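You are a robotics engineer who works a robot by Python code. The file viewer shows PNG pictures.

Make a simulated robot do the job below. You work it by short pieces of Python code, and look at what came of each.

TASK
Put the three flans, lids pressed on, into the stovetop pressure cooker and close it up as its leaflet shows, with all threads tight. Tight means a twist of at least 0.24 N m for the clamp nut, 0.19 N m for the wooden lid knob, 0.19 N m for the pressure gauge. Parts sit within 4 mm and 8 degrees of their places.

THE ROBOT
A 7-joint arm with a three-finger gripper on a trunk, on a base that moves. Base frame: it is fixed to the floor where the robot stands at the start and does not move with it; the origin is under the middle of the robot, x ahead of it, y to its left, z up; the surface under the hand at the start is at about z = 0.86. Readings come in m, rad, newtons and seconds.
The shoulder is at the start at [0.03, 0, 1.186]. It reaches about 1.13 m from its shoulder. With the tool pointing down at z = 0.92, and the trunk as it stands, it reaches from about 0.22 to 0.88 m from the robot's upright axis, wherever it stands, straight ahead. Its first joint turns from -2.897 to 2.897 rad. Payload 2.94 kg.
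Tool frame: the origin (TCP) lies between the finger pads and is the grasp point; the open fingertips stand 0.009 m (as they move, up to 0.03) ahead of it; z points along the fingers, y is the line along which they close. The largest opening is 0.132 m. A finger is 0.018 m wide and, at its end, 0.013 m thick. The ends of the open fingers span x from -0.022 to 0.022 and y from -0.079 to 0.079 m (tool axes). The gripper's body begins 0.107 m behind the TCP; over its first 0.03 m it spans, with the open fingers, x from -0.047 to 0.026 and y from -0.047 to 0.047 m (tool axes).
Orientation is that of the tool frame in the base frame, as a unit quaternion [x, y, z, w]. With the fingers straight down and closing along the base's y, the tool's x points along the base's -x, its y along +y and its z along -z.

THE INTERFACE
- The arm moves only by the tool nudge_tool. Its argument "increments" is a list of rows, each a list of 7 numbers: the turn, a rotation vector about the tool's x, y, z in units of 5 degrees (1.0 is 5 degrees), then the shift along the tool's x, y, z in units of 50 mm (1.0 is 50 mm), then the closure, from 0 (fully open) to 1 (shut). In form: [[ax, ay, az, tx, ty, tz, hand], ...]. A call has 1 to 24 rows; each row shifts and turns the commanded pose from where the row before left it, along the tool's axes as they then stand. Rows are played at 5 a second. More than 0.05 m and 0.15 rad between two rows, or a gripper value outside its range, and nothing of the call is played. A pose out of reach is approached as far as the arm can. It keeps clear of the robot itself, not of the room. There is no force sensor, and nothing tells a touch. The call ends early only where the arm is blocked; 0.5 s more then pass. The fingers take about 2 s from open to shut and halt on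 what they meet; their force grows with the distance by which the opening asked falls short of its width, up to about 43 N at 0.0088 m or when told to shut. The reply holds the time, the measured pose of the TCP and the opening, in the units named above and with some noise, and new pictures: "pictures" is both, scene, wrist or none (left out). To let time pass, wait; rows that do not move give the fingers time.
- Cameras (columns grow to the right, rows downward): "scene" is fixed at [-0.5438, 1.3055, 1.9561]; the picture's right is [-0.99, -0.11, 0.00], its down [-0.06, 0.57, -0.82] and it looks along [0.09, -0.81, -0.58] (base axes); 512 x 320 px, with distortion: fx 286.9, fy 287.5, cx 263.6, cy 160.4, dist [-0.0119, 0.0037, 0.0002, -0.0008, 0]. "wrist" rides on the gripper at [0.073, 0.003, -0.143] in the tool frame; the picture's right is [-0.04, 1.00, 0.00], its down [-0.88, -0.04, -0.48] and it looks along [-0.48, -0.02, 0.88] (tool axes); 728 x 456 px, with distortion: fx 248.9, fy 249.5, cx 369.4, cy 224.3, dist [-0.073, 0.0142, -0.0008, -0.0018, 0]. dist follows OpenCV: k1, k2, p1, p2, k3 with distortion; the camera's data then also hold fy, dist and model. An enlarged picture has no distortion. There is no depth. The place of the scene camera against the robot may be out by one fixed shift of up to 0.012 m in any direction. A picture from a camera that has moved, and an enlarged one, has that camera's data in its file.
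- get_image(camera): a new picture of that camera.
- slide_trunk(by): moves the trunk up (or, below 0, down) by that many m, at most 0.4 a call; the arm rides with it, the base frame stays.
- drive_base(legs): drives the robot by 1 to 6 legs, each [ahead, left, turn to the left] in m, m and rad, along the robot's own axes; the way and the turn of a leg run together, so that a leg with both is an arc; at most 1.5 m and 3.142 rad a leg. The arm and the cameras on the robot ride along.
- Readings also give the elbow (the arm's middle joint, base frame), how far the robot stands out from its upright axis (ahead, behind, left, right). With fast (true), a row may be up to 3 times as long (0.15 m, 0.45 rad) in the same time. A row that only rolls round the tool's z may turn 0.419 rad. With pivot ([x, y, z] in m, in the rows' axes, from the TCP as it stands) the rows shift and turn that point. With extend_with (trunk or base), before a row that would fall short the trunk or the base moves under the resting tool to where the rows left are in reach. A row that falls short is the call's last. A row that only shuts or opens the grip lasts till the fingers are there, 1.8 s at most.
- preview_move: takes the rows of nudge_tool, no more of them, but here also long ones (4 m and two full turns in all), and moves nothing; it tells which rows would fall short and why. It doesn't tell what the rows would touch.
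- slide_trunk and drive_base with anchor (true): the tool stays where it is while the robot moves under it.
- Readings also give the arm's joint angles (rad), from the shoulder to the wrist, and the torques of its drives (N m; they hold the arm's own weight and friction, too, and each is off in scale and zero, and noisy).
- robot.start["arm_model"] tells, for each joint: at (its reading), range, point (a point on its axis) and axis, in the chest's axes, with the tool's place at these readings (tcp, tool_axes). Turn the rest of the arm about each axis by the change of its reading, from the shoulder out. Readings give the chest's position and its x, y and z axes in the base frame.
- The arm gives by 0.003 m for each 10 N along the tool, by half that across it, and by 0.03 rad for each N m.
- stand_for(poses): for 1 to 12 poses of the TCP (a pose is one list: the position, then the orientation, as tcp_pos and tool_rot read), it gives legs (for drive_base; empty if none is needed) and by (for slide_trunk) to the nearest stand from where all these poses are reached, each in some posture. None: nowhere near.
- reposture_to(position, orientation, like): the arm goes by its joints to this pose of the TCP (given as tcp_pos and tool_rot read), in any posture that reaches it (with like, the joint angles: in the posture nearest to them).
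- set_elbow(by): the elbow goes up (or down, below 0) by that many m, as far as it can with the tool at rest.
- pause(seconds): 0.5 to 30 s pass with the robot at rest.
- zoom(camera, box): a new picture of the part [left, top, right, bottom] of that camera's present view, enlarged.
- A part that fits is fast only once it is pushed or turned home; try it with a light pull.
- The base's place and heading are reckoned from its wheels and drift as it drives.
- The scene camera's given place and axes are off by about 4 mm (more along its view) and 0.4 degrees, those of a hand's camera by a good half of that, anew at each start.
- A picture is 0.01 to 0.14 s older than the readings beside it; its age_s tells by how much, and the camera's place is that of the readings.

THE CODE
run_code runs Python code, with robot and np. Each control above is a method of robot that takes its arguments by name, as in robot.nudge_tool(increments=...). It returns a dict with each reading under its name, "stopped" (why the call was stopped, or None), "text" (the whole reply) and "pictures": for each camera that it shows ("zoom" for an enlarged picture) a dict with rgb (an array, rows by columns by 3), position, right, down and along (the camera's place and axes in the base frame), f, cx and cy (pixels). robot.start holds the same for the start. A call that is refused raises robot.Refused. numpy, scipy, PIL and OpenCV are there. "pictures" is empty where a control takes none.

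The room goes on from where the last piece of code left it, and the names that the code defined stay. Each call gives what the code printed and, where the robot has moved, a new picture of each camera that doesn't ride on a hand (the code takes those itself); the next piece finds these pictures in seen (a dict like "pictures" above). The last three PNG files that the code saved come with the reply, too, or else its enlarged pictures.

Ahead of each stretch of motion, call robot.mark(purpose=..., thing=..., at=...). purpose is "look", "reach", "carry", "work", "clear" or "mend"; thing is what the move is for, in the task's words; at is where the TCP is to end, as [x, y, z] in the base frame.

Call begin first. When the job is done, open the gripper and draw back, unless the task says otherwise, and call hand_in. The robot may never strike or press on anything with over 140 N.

Request:
begin()

```text
The code runs in /workdir/runs/start0.
clock: 0.0
tcp_pos: [0.4673, 0.1766, 1.1905]
tool_rot: [0.0, 1.0, -0.001, -0.001]
opening: 0.1319
joint angles: [-0.38, -0.068, 0.319, 1.801, 0.0, 1.086, 0.38]
joint torques: [0.33, -21.1, -24.12, -14.07, 0.06, -0.06, -0.08]
elbow: [0.1056, 0.0306, 1.6155]
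trunk travel left (down, up): [-0.25, 0.29]
robot x, y, heading: [0.0018, 0.0014, -0.001]
stands out: [0.526, 0.27, 0.278, 0.27]
chest position: [0.0031, 0.0019, 1.1848]
chest axes: [[1.0, 0.0, -0.0031], [0.0, 1.0, -0.002], [0.0031, 0.002, 1.0]]
at 0 s; pictures: scene
```

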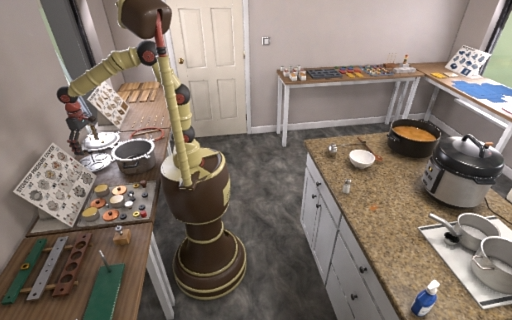

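```python
import numpy as np, json
from PIL import Image
print({k:(v if k not in('pictures',) else list(v)) for k,v in robot.start.items()})
def save(p,name,s=1):
    im=Image.fromarray(np.asarray(p['rgb']).astype('uint8'))
    if s!=1: im=im.resize((int(im.width*s),int(im.height*s)),Image.LANCZOS)
    im.save(name)
r=robot.get_image(camera='wrist'); W0=r['pictures']['wrist']; save(W0,'w0.png',2)
print({k:v for k,v in W0.items() if k!='rgb'})
r=robot.zoom(camera='scene',box=[0,110,190,250]); Z0=r['pictures']['zoom']; save(Z0,'z0.png')
print({k:v for k,v in Z0.items() if k!='rgb'},Z0['rgb'].shape)
```

```text
{'stopped': None, 'text': 'clock: 0.0\ntcp_pos: [0.4673, 0.1766, 1.1905]\ntool_rot: [0.0, 1.0, -0.001, -0.001]\nopening: 0.1319\njoint angles: [-0.38, -0.068, 0.319, 1.801, 0.0, 1.086, 0.38]\njoint torques: [0.33, -21.1, -24.12, -14.07, 0.06, -0.06, -0.08]\nelbow: [0.1056, 0.0306, 1.6155]\ntrunk travel left (down, up): [-0.25, 0.29]\nrobot x, y, heading: [0.0018, 0.0014, -0.001]\nstands out: [0.526, 0.27, 0.278, 0.27]\nchest position: [0.0031, 0.0019, 1.1848]\nchest axes: [[1.0, 0.0, -0.0031], [0.0, 1.0, -0.002], [0.0031, 0.002, 1.0]]', 'clock': 0.0, 'tcp_pos': [0.4673, 0.1766, 1.1905], 'tool_rot': [0.0, 1.0, -0.001, -0.001], 'opening': 0.1319, 'joint angles': [-0.38, -0.068, 0.319, 1.801, 0.0, 1.086, 0.38], 'joint torques': [0.33, -21.1, -24.12, -14.07, 0.06, -0.06, -0.08], 'elbow': [0.1056, 0.0306, 1.6155], 'trunk travel left (down, up)': [-0.25, 0.29], 'robot x, y, heading': [0.0018, 0.0014, -0.001], 'stands out': [0.526, 0.27, 0.278, 0.27], 'chest position': [0.0031, 0.0019, 1.1848], 'chest axes': [[1.0, 0.0, -0.0031], [0.0, 1.0, -0.002], [0.0031, 0.002, 1.0]], 'pictures': ['scene', 'wrist'], 'arm_model': {'at': [-0.38066, -0.06754, 0.31887, 1.80153, 0.00017, 1.08647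, 0.38066], 'range': [[-2.86234, 2.86234], [-1.46608, 2.05949], [-0.45379, 1.65806], [0.03491, 2.56563], [-2.86234, 2.86234], [-2.00713, 2.00713], [-3.00197, 3.00197]], 'point': [[0.0269, -0.002, -0.1768], [0.0263, -0.0023, 0.0012], [0.0116, -0.0084, 0.2242], [0.1, 0.0268, 0.4308], [0.2266, 0.0775, 0.4069], [0.4579, 0.1702, 0.2776], [0.4583, 0.1704, 0.2076]], 'axis': [[0.0031, 0.002, -1.0], [-0.3715, 0.9284, 0.0007], [-0.3715, 0.9284, 0.0007], [-0.3715, 0.9284, 0.0007], [0.8241, 0.3301, -0.4603], [-0.3714, 0.9285, 0.0008], [0.0053, 0.0029, -1.0]], 'slides': [False, False, False, False, False, False, False], 'tcp': [0.4594, 0.1709, 0.0097], 'tool_axes': [[-1.0, 0.0001, -0.0053], [0.0001, 1.0, 0.0029], [0.0053, 0.0029, -1.0]]}}
{'position': array([0.3938, 0.1793, 1.3338]), 'right': array([ 0.0404,  0.9992, -0.0036]), 'down': array([ 0.8795, -0.0339,  0.4746]), 'along': array([ 0.4741, -0.0223, -0.8803]), 'f': 248.9, 'cx': 369.4, 'cy': 224.3, 'fy': 249.5, 'dist': array([-0.073 ,  0.0142, -0.0008, -0.0018,  0.    ]), 'model': 'radial', 'age_s': 0.027}
{'position': array([-0.5438,  1.3055,  1.9561]), 'right': array([-0.9943, -0.107 ,  0.    ]), 'down': array([-0.0617,  0.5739, -0.8166]), 'along': array([ 0.0874, -0.8119, -0.5772]), 'f': 652.8, 'cx': 606.9, 'cy': 115.3, 'age_s': 0.05} (320, 512, 3)
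at 0 s; pictures: w0.png, z0.png
```

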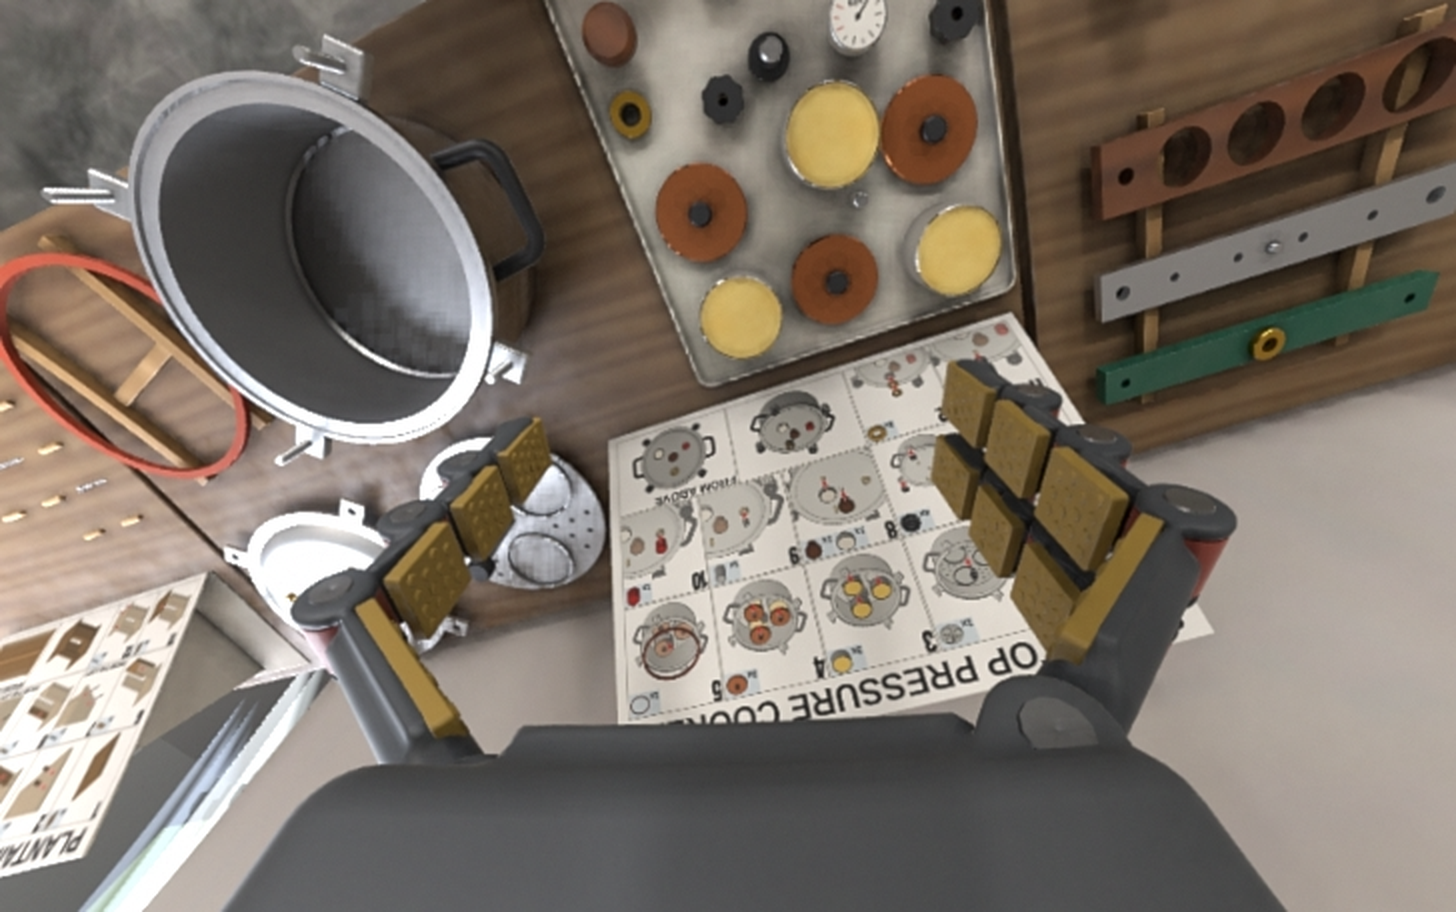

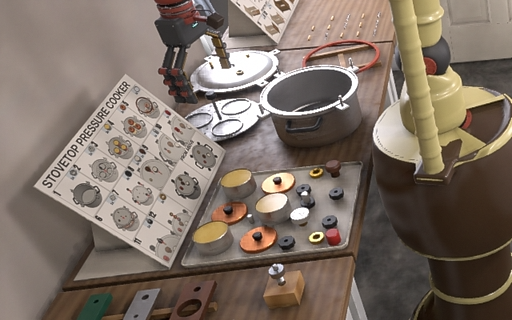

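```python
def zoom(cam,box,name=None,s=2,rot=0):
    r=robot.zoom(camera=cam,box=box); p=r['pictures']['zoom']
    if name:
        im=Image.fromarray(np.asarray(p['rgb']).astype('uint8'))
        if s!=1: im=im.resize((int(im.width*s),int(im.height*s)),Image.LANCZOS)
        if rot: im=im.rotate(rot,expand=True)
        im.save(name)
    return p
p=zoom('wrist',[295,190,475,370],'a.png',2,180); print(p['rgb'].shape,p['f'])
p=zoom('wrist',[400,145,590,345],'b.png',2,180)
p=zoom('scene',[10,135,105,232],'c.png',3); print(p['rgb'].shape,p['f'])
```

```text
(453, 728, 3) 606.4
(320, 512, 3) 943.7
at 0 s; pictures: a.png, b.png, c.png
```

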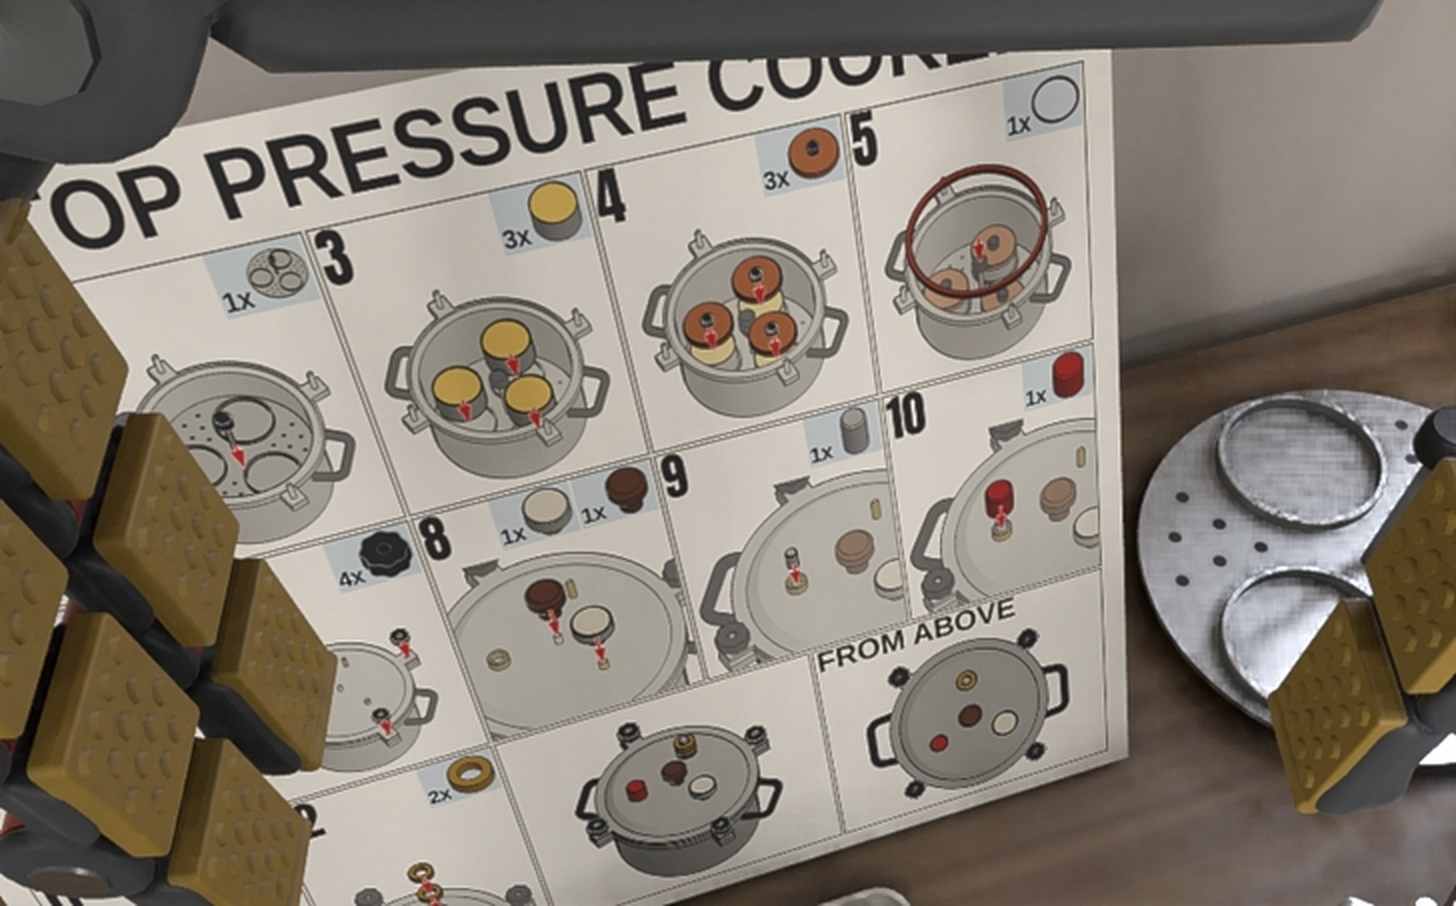

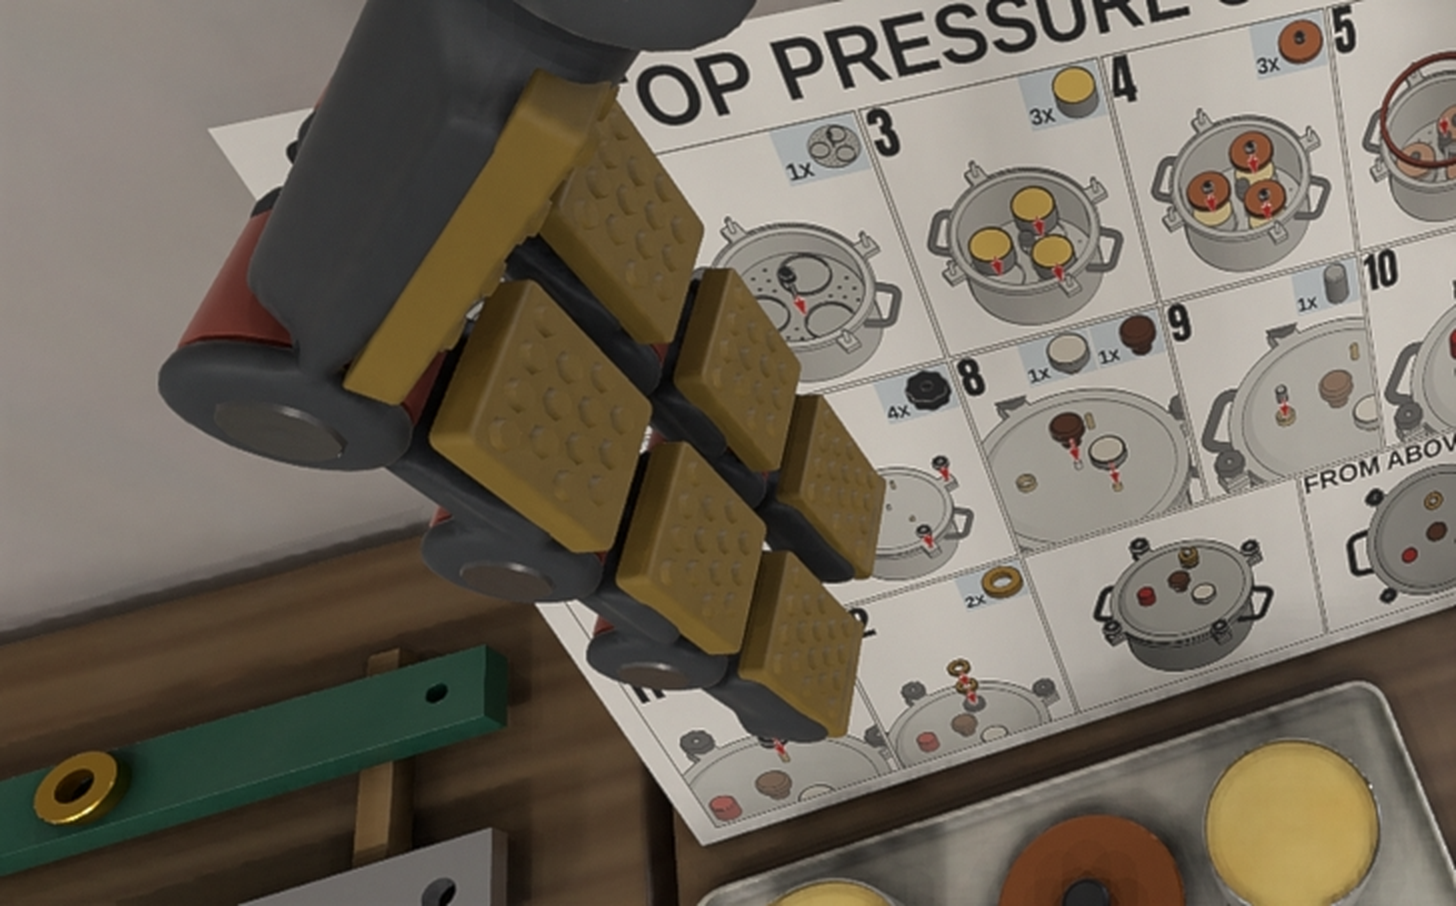

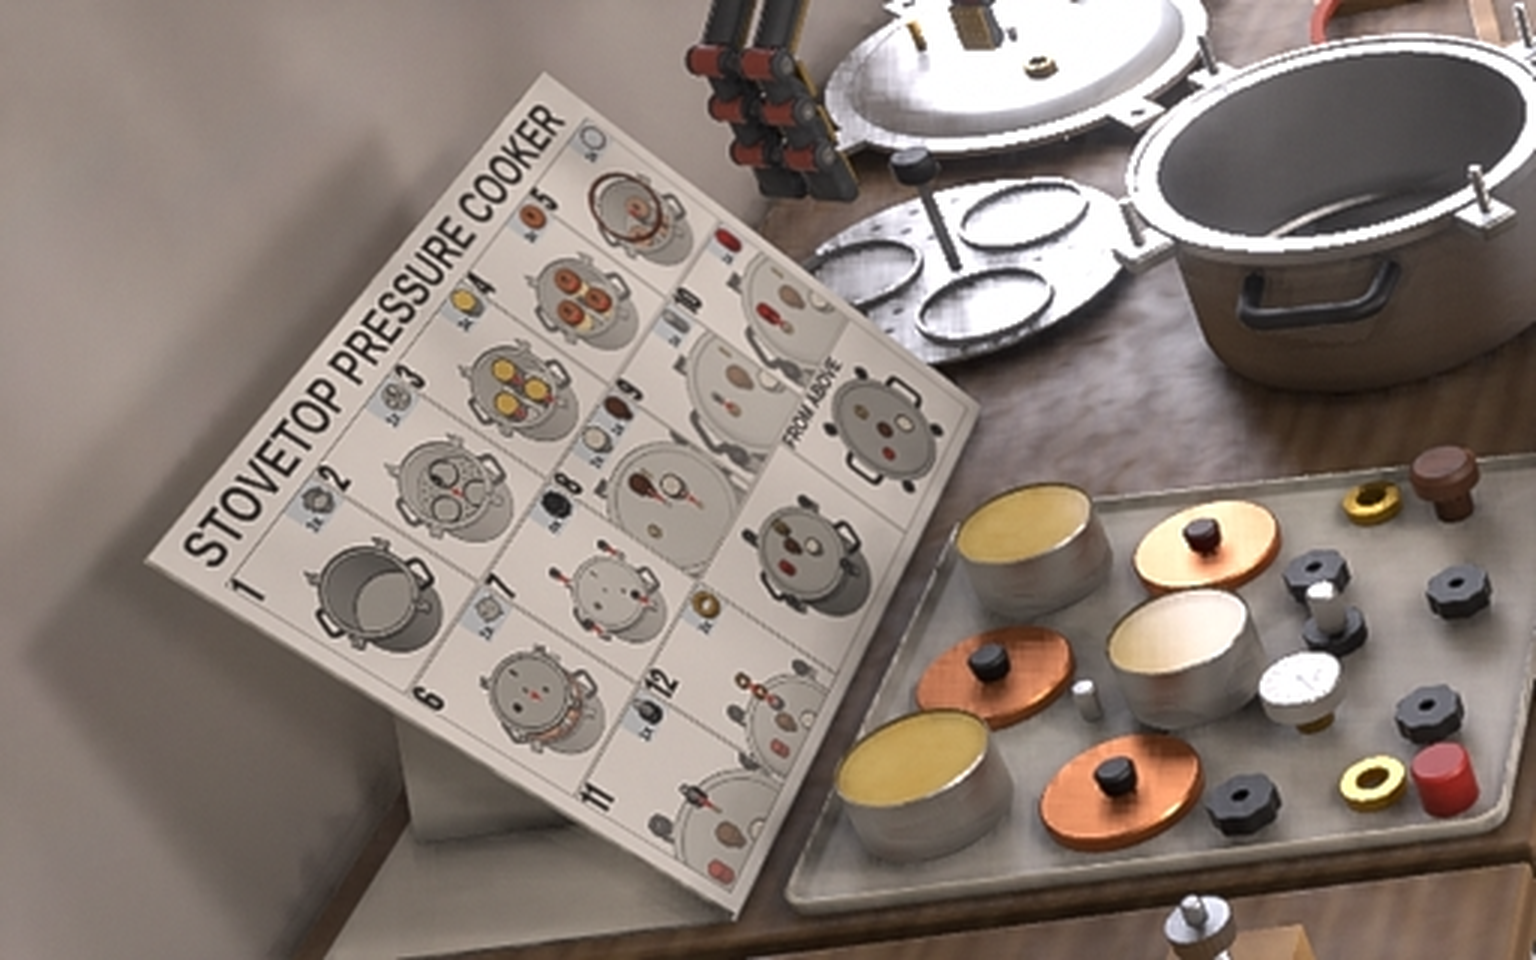

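```python
p=zoom('scene',[30,185,90,235],'a.png',3); print(p['rgb'].shape,p['f'])
p=zoom('wrist',[305,195,425,270],'b.png',2,180); print(p['f'])
p=zoom('wrist',[400,160,520,235],'c.png',2,180)
```

```text
(320, 512, 3) 1829.3
1498.5
at 0 s; pictures: a.png, b.png, c.png
```

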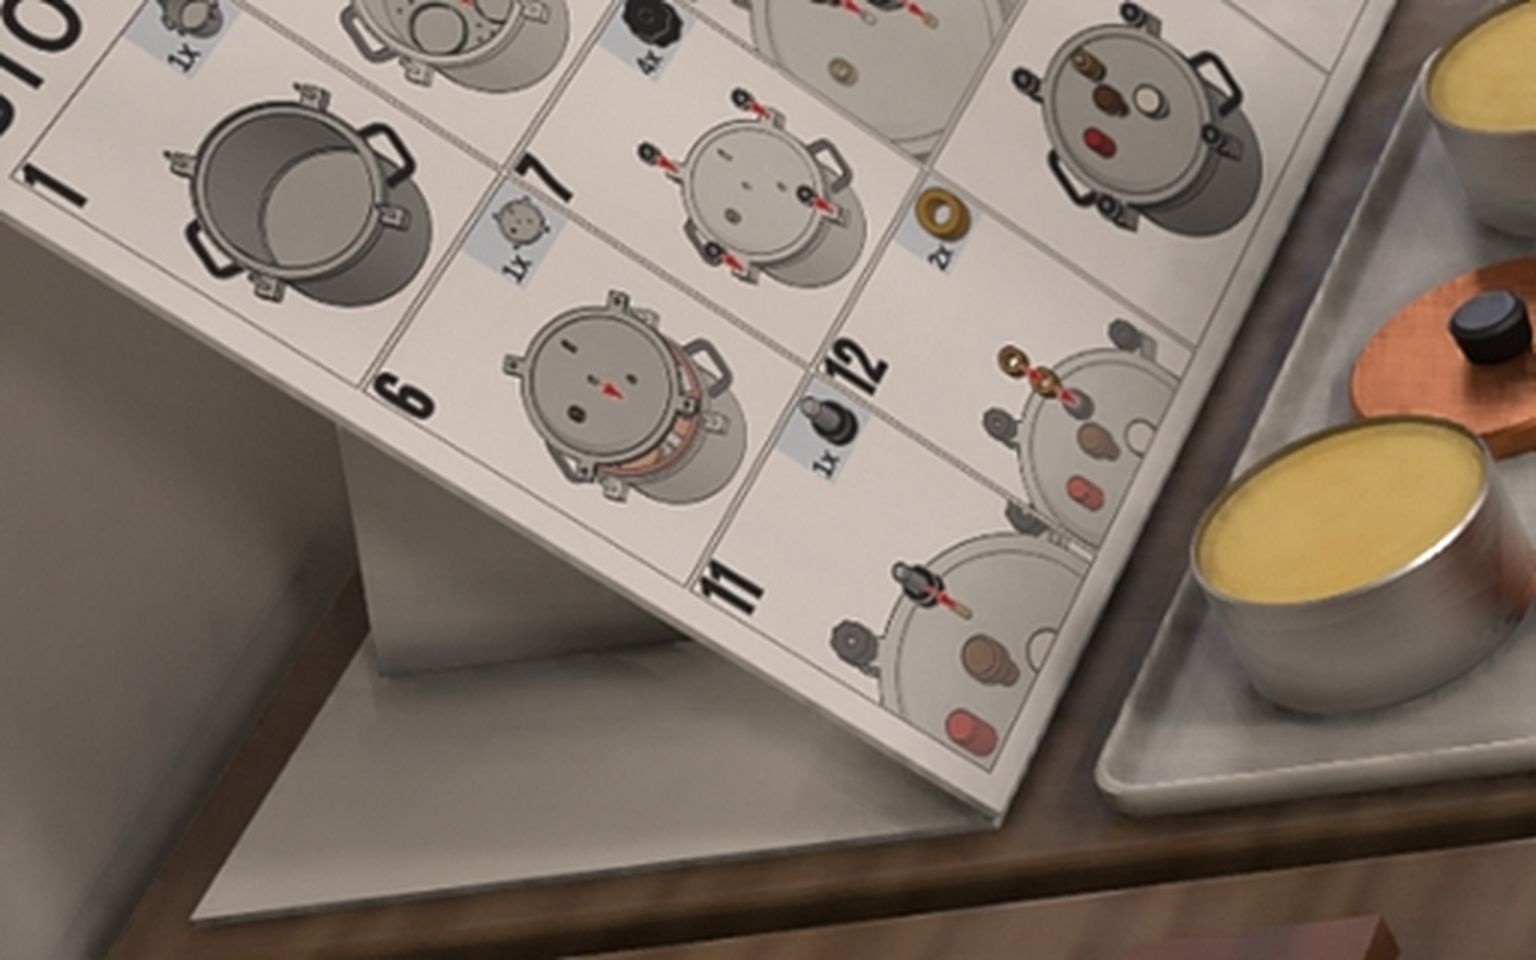

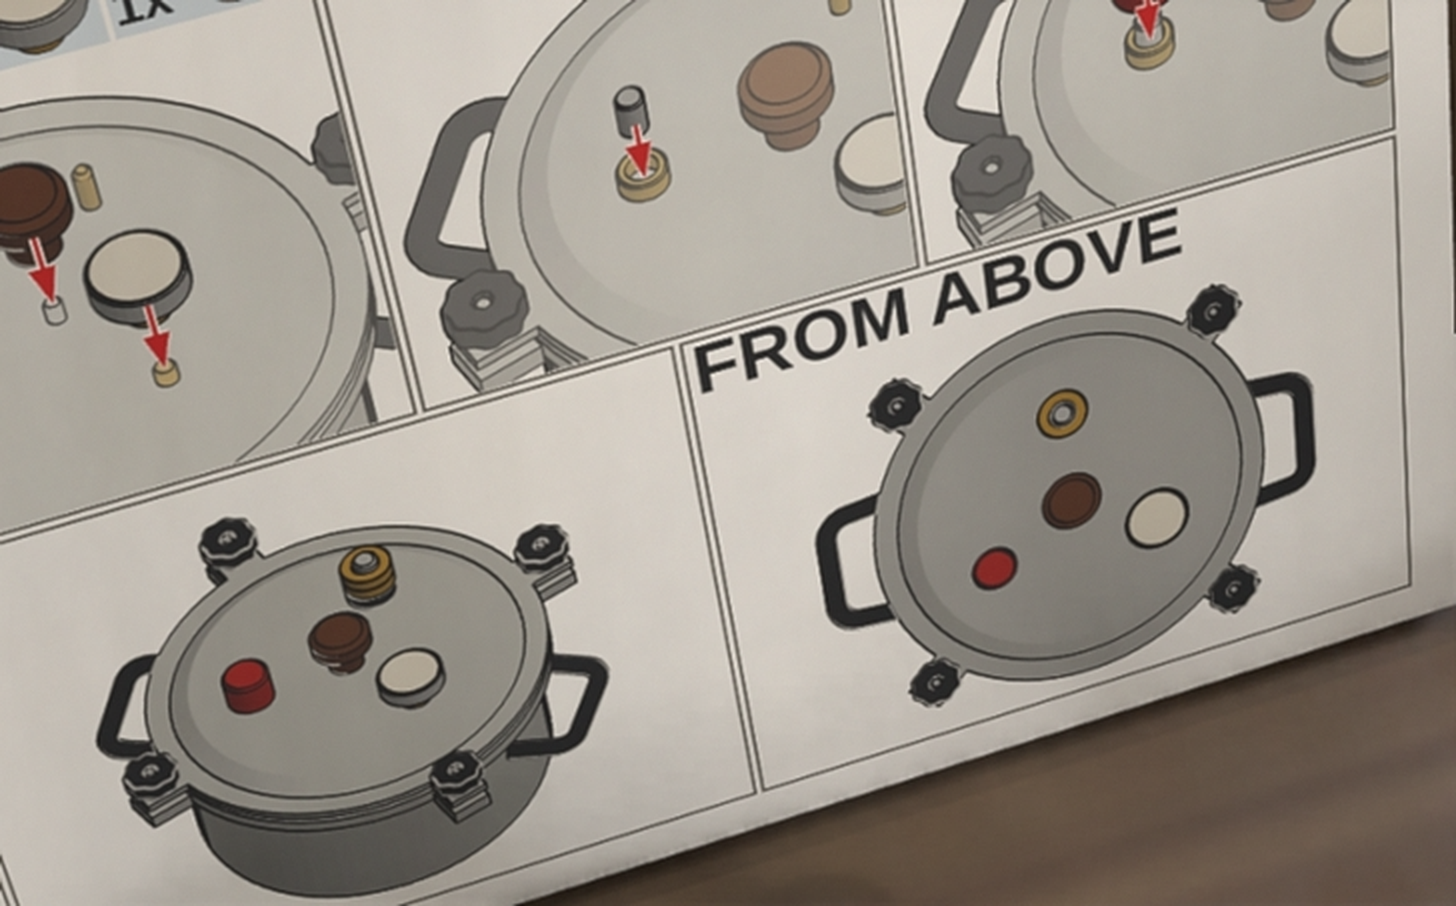

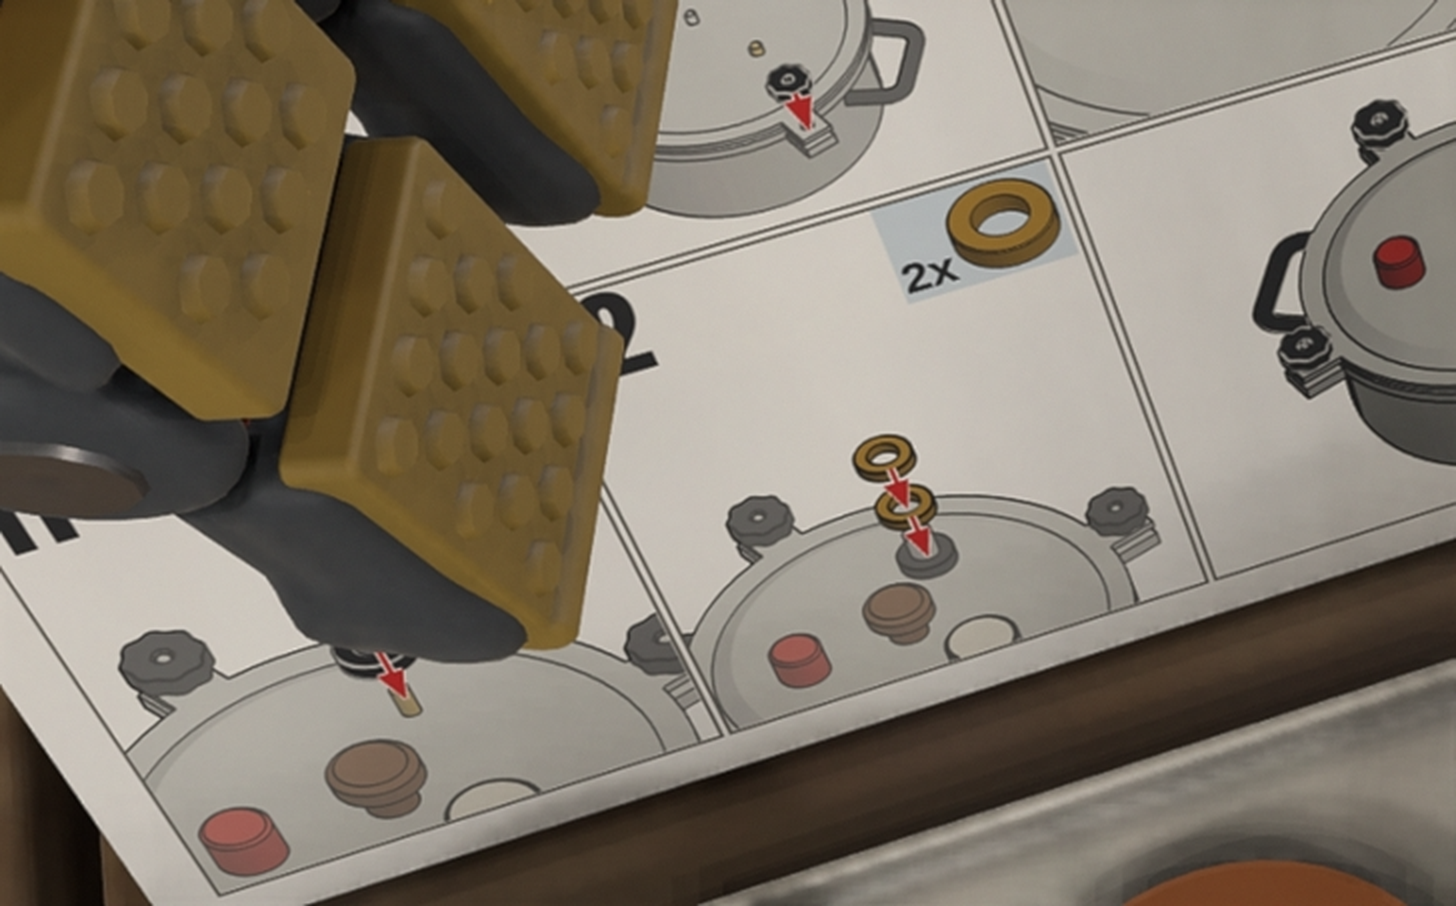

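```python
p=zoom('scene',[70,178,155,231],'a.png',3); print(p['rgb'].shape,p['f'])
p=zoom('scene',[75,122,160,175],'b.png',3); print(p['f'])
p=zoom('wrist',[270,0,520,200],'c.png',2)
```

```text
(320, 512, 3) 1715.7
1717.4
at 0 s; pictures: a.png, b.png, c.png
```

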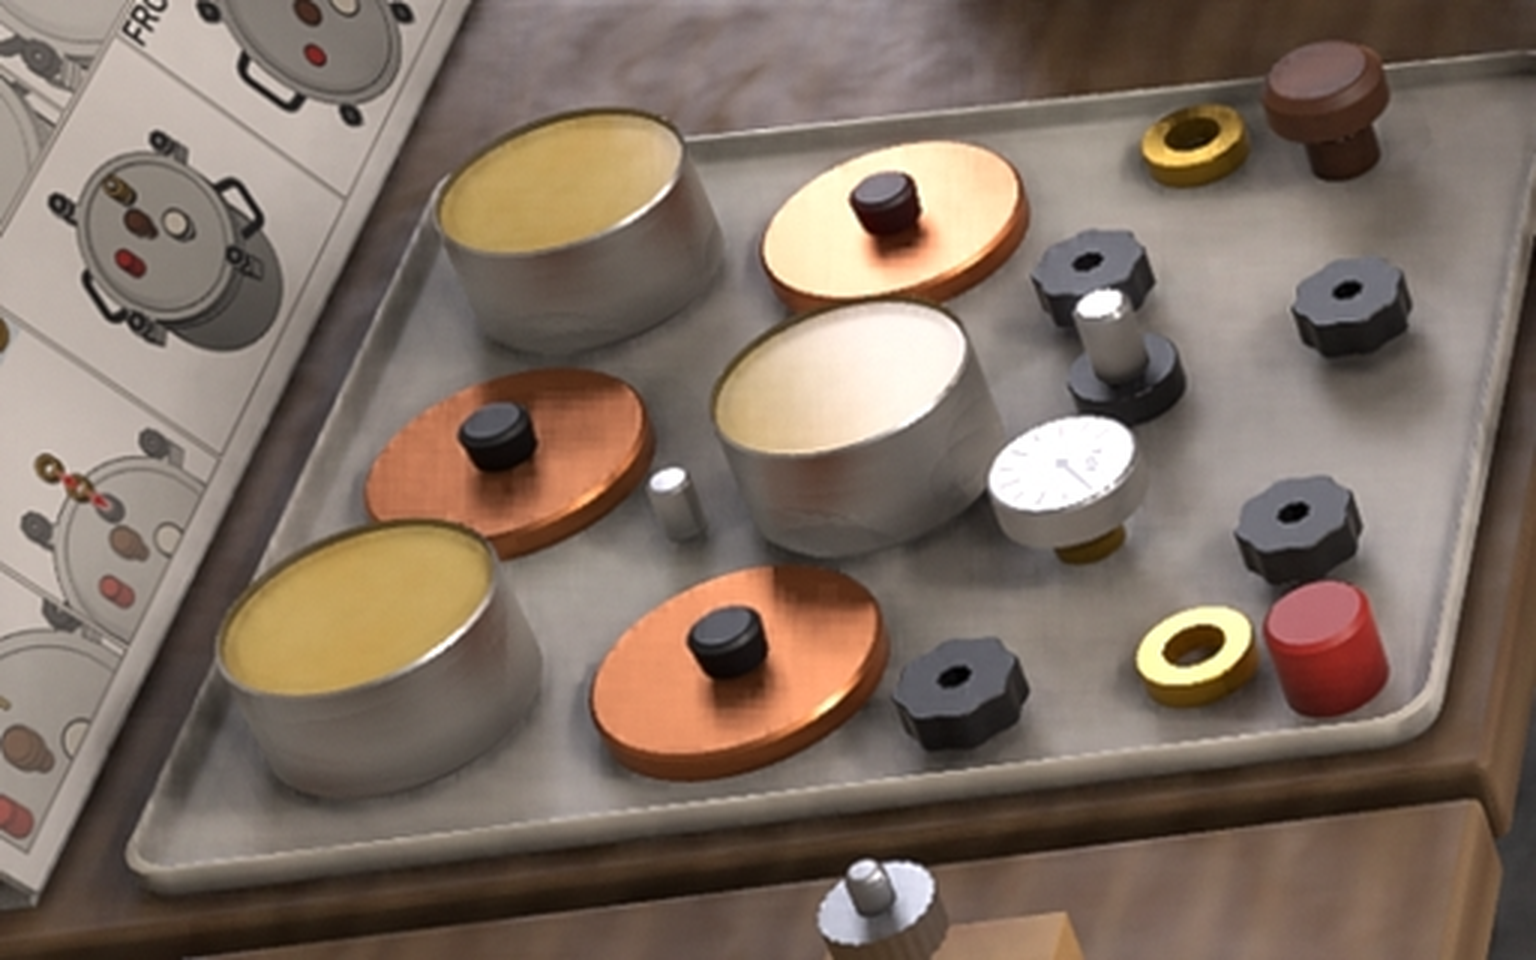

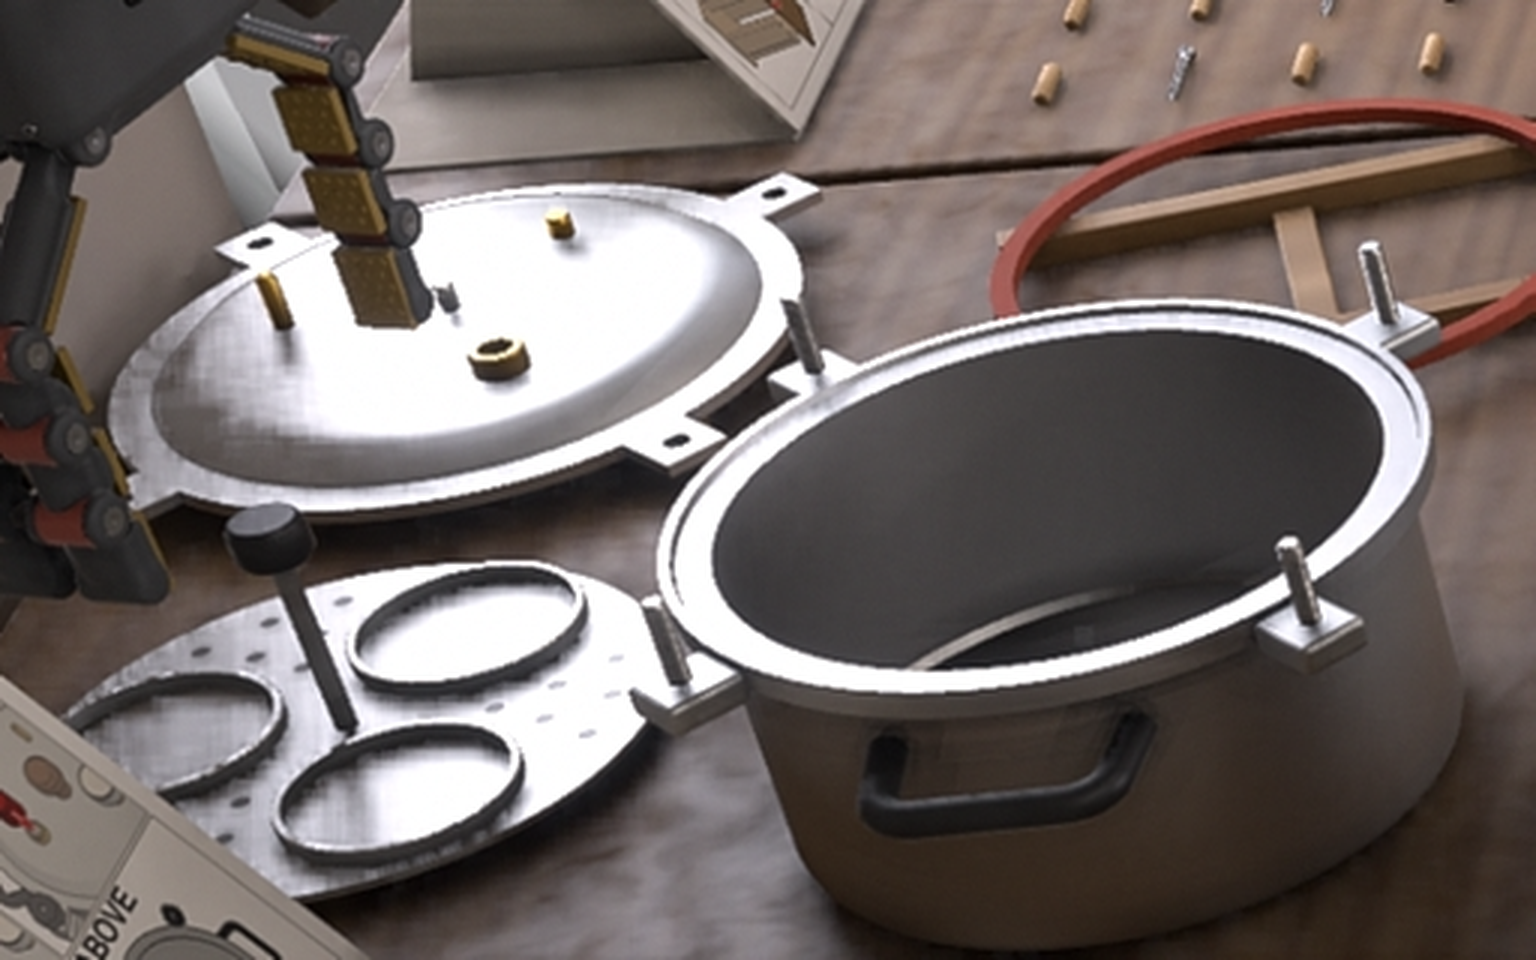

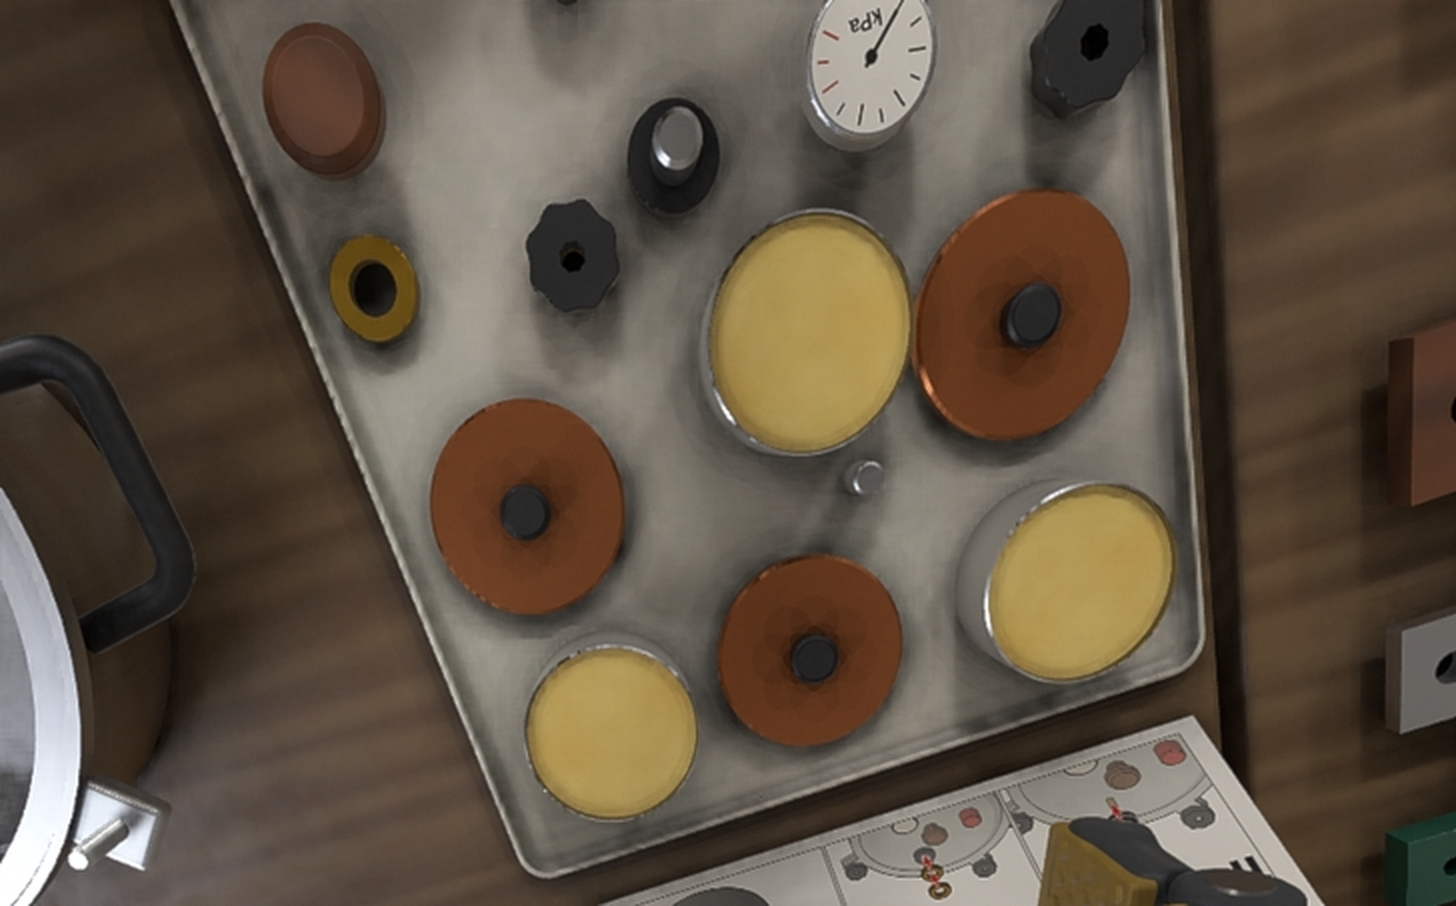

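```python
import cv2, time, pickle
from scipy.spatial.transform import Rotation as Rot
from scipy.optimize import least_squares
from PIL import ImageDraw
def camR(p): return np.array([p['right'],p['down'],p['along']],float).T
def proj(p,X):
    X=np.atleast_2d(np.asarray(X,float)); c=(X-np.asarray(p['position']))@camR(p)
    x=c[:,0]/c[:,2]; y=c[:,1]/c[:,2]
    if p.get('dist') is not None:
        k1,k2,p1,p2,k3=p['dist']; r2=x*x+y*y; q=1+k1*r2+k2*r2**2+k3*r2**3
        x,y=x*q+2*p1*x*y+p2*(r2+2*x*x), y*q+p1*(r2+2*y*y)+2*p2*x*y
    return np.stack([p['f']*x+p['cx'],p.get('fy',p['f'])*y+p['cy']],1)
def ray(p,u,v):
    x=(u-p['cx'])/p['f']; y=(v-p['cy'])/p.get('fy',p['f'])
    if p.get('dist') is not None:
        k1,k2,p1,p2,k3=p['dist']; x0,y0=x,y
        for _ in range(30):
            r2=x*x+y*y; q=1+k1*r2+k2*r2**2+k3*r2**3
            x=(x0-2*p1*x*y-p2*(r2+2*x*x))/q; y=(y0-p1*(r2+2*y*y)-2*p2*x*y)/q
    d=camR(p)@np.array([x,y,1.]); return np.asarray(p['position'],float),d/np.linalg.norm(d)
def uv(U,V,s): return ((U+.5)/s-.5,(V+.5)/s-.5)
def onz(p,u,v,z):
    o,d=ray(p,u,v); return o+d*(z-o[2])/d[2]
def tri(obs):
    A=np.zeros((3,3)); b=np.zeros(3); rs=[ray(*o) for o in obs]
    for o,d in rs:
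        M=np.eye(3)-np.outer(d,d); A+=M; b+=M@o
    X=np.linalg.solve(A,b)
    return X,[float(np.linalg.norm(np.cross(X-o,d))) for o,d in rs]
np.set_printoptions(precision=4,suppress=True,linewidth=160)
P={}
P['s_tray']=zoom('scene',[70,178,155,231])
P['s_pot']=zoom('scene',[75,122,160,175])
P['w0_tray']=zoom('wrist',[270,0,520,200])
P['w0_pot']=zoom('wrist',[10,5,290,245],'a.png',2)
P['w0_rack']=zoom('wrist',[100,205,315,335],'b.png',2)
P['s_ring']=zoom('scene',[105,115,175,159],'c.png',3)
for k in P: print(k,{a:b for a,b in P[k].items() if a!='rgb'},P[k]['rgb'].shape)
```

```text
s_tray {'position': array([-0.5438,  1.3055,  1.9561]), 'right': array([-0.9943, -0.107 ,  0.    ]), 'down': array([-0.0617,  0.5739, -0.8166]), 'along': array([ 0.0874, -0.8119, -0.5772]), 'f': 1715.7, 'cx': 1161.5, 'cy': -104.1, 'age_s': 0.05} (320, 512, 3)
s_pot {'position': array([-0.5438,  1.3055,  1.9561]), 'right': array([-0.9943, -0.107 ,  0.    ]), 'down': array([-0.0617,  0.5739, -0.8166]), 'along': array([ 0.0874, -0.8119, -0.5772]), 'f': 1717.4, 'cx': 1132.2, 'cy': 231.5, 'age_s': 0.05} (320, 512, 3)
w0_tray {'position': array([0.3938, 0.1793, 1.3338]), 'right': array([ 0.0404,  0.9992, -0.0036]), 'down': array([ 0.8795, -0.0339,  0.4746]), 'along': array([ 0.4741, -0.0223, -0.8803]), 'f': 519.7, 'cx': 303.2, 'cy': 504.0, 'age_s': 0.027} (453, 728, 3)
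w0_pot {'position': array([0.3938, 0.1793, 1.3338]), 'right': array([ 0.0404,  0.9992, -0.0036]), 'down': array([ 0.8795, -0.0339,  0.4746]), 'along': array([ 0.4741, -0.0223, -0.8803]), 'f': 432.7, 'cx': 721.0, 'cy': 413.0, 'age_s': 0.027} (453, 728, 3)
w0_rack {'position': array([0.3938, 0.1793, 1.3338]), 'right': array([ 0.0404,  0.9992, -0.0036]), 'down': array([ 0.8795, -0.0339,  0.4746]), 'along': array([ 0.4741, -0.0223, -0.8803]), 'f': 766.2, 'cx': 895.9, 'cy': 73.3, 'age_s': 0.027} (453, 728, 3)
s_ring {'position': array([-0.5438,  1.3055,  1.9561]), 'right': array([-0.9943, -0.107 ,  0.    ]), 'down': array([-0.0617,  0.5739, -0.8166]), 'along': array([ 0.0874, -0.8119, -0.5772]), 'f': 2085.7, 'cx': 1155.6, 'cy': 330.2, 'age_s': 0.05} (320, 512, 3)
at 0 s; pictures: a.png, b.png, c.png
```

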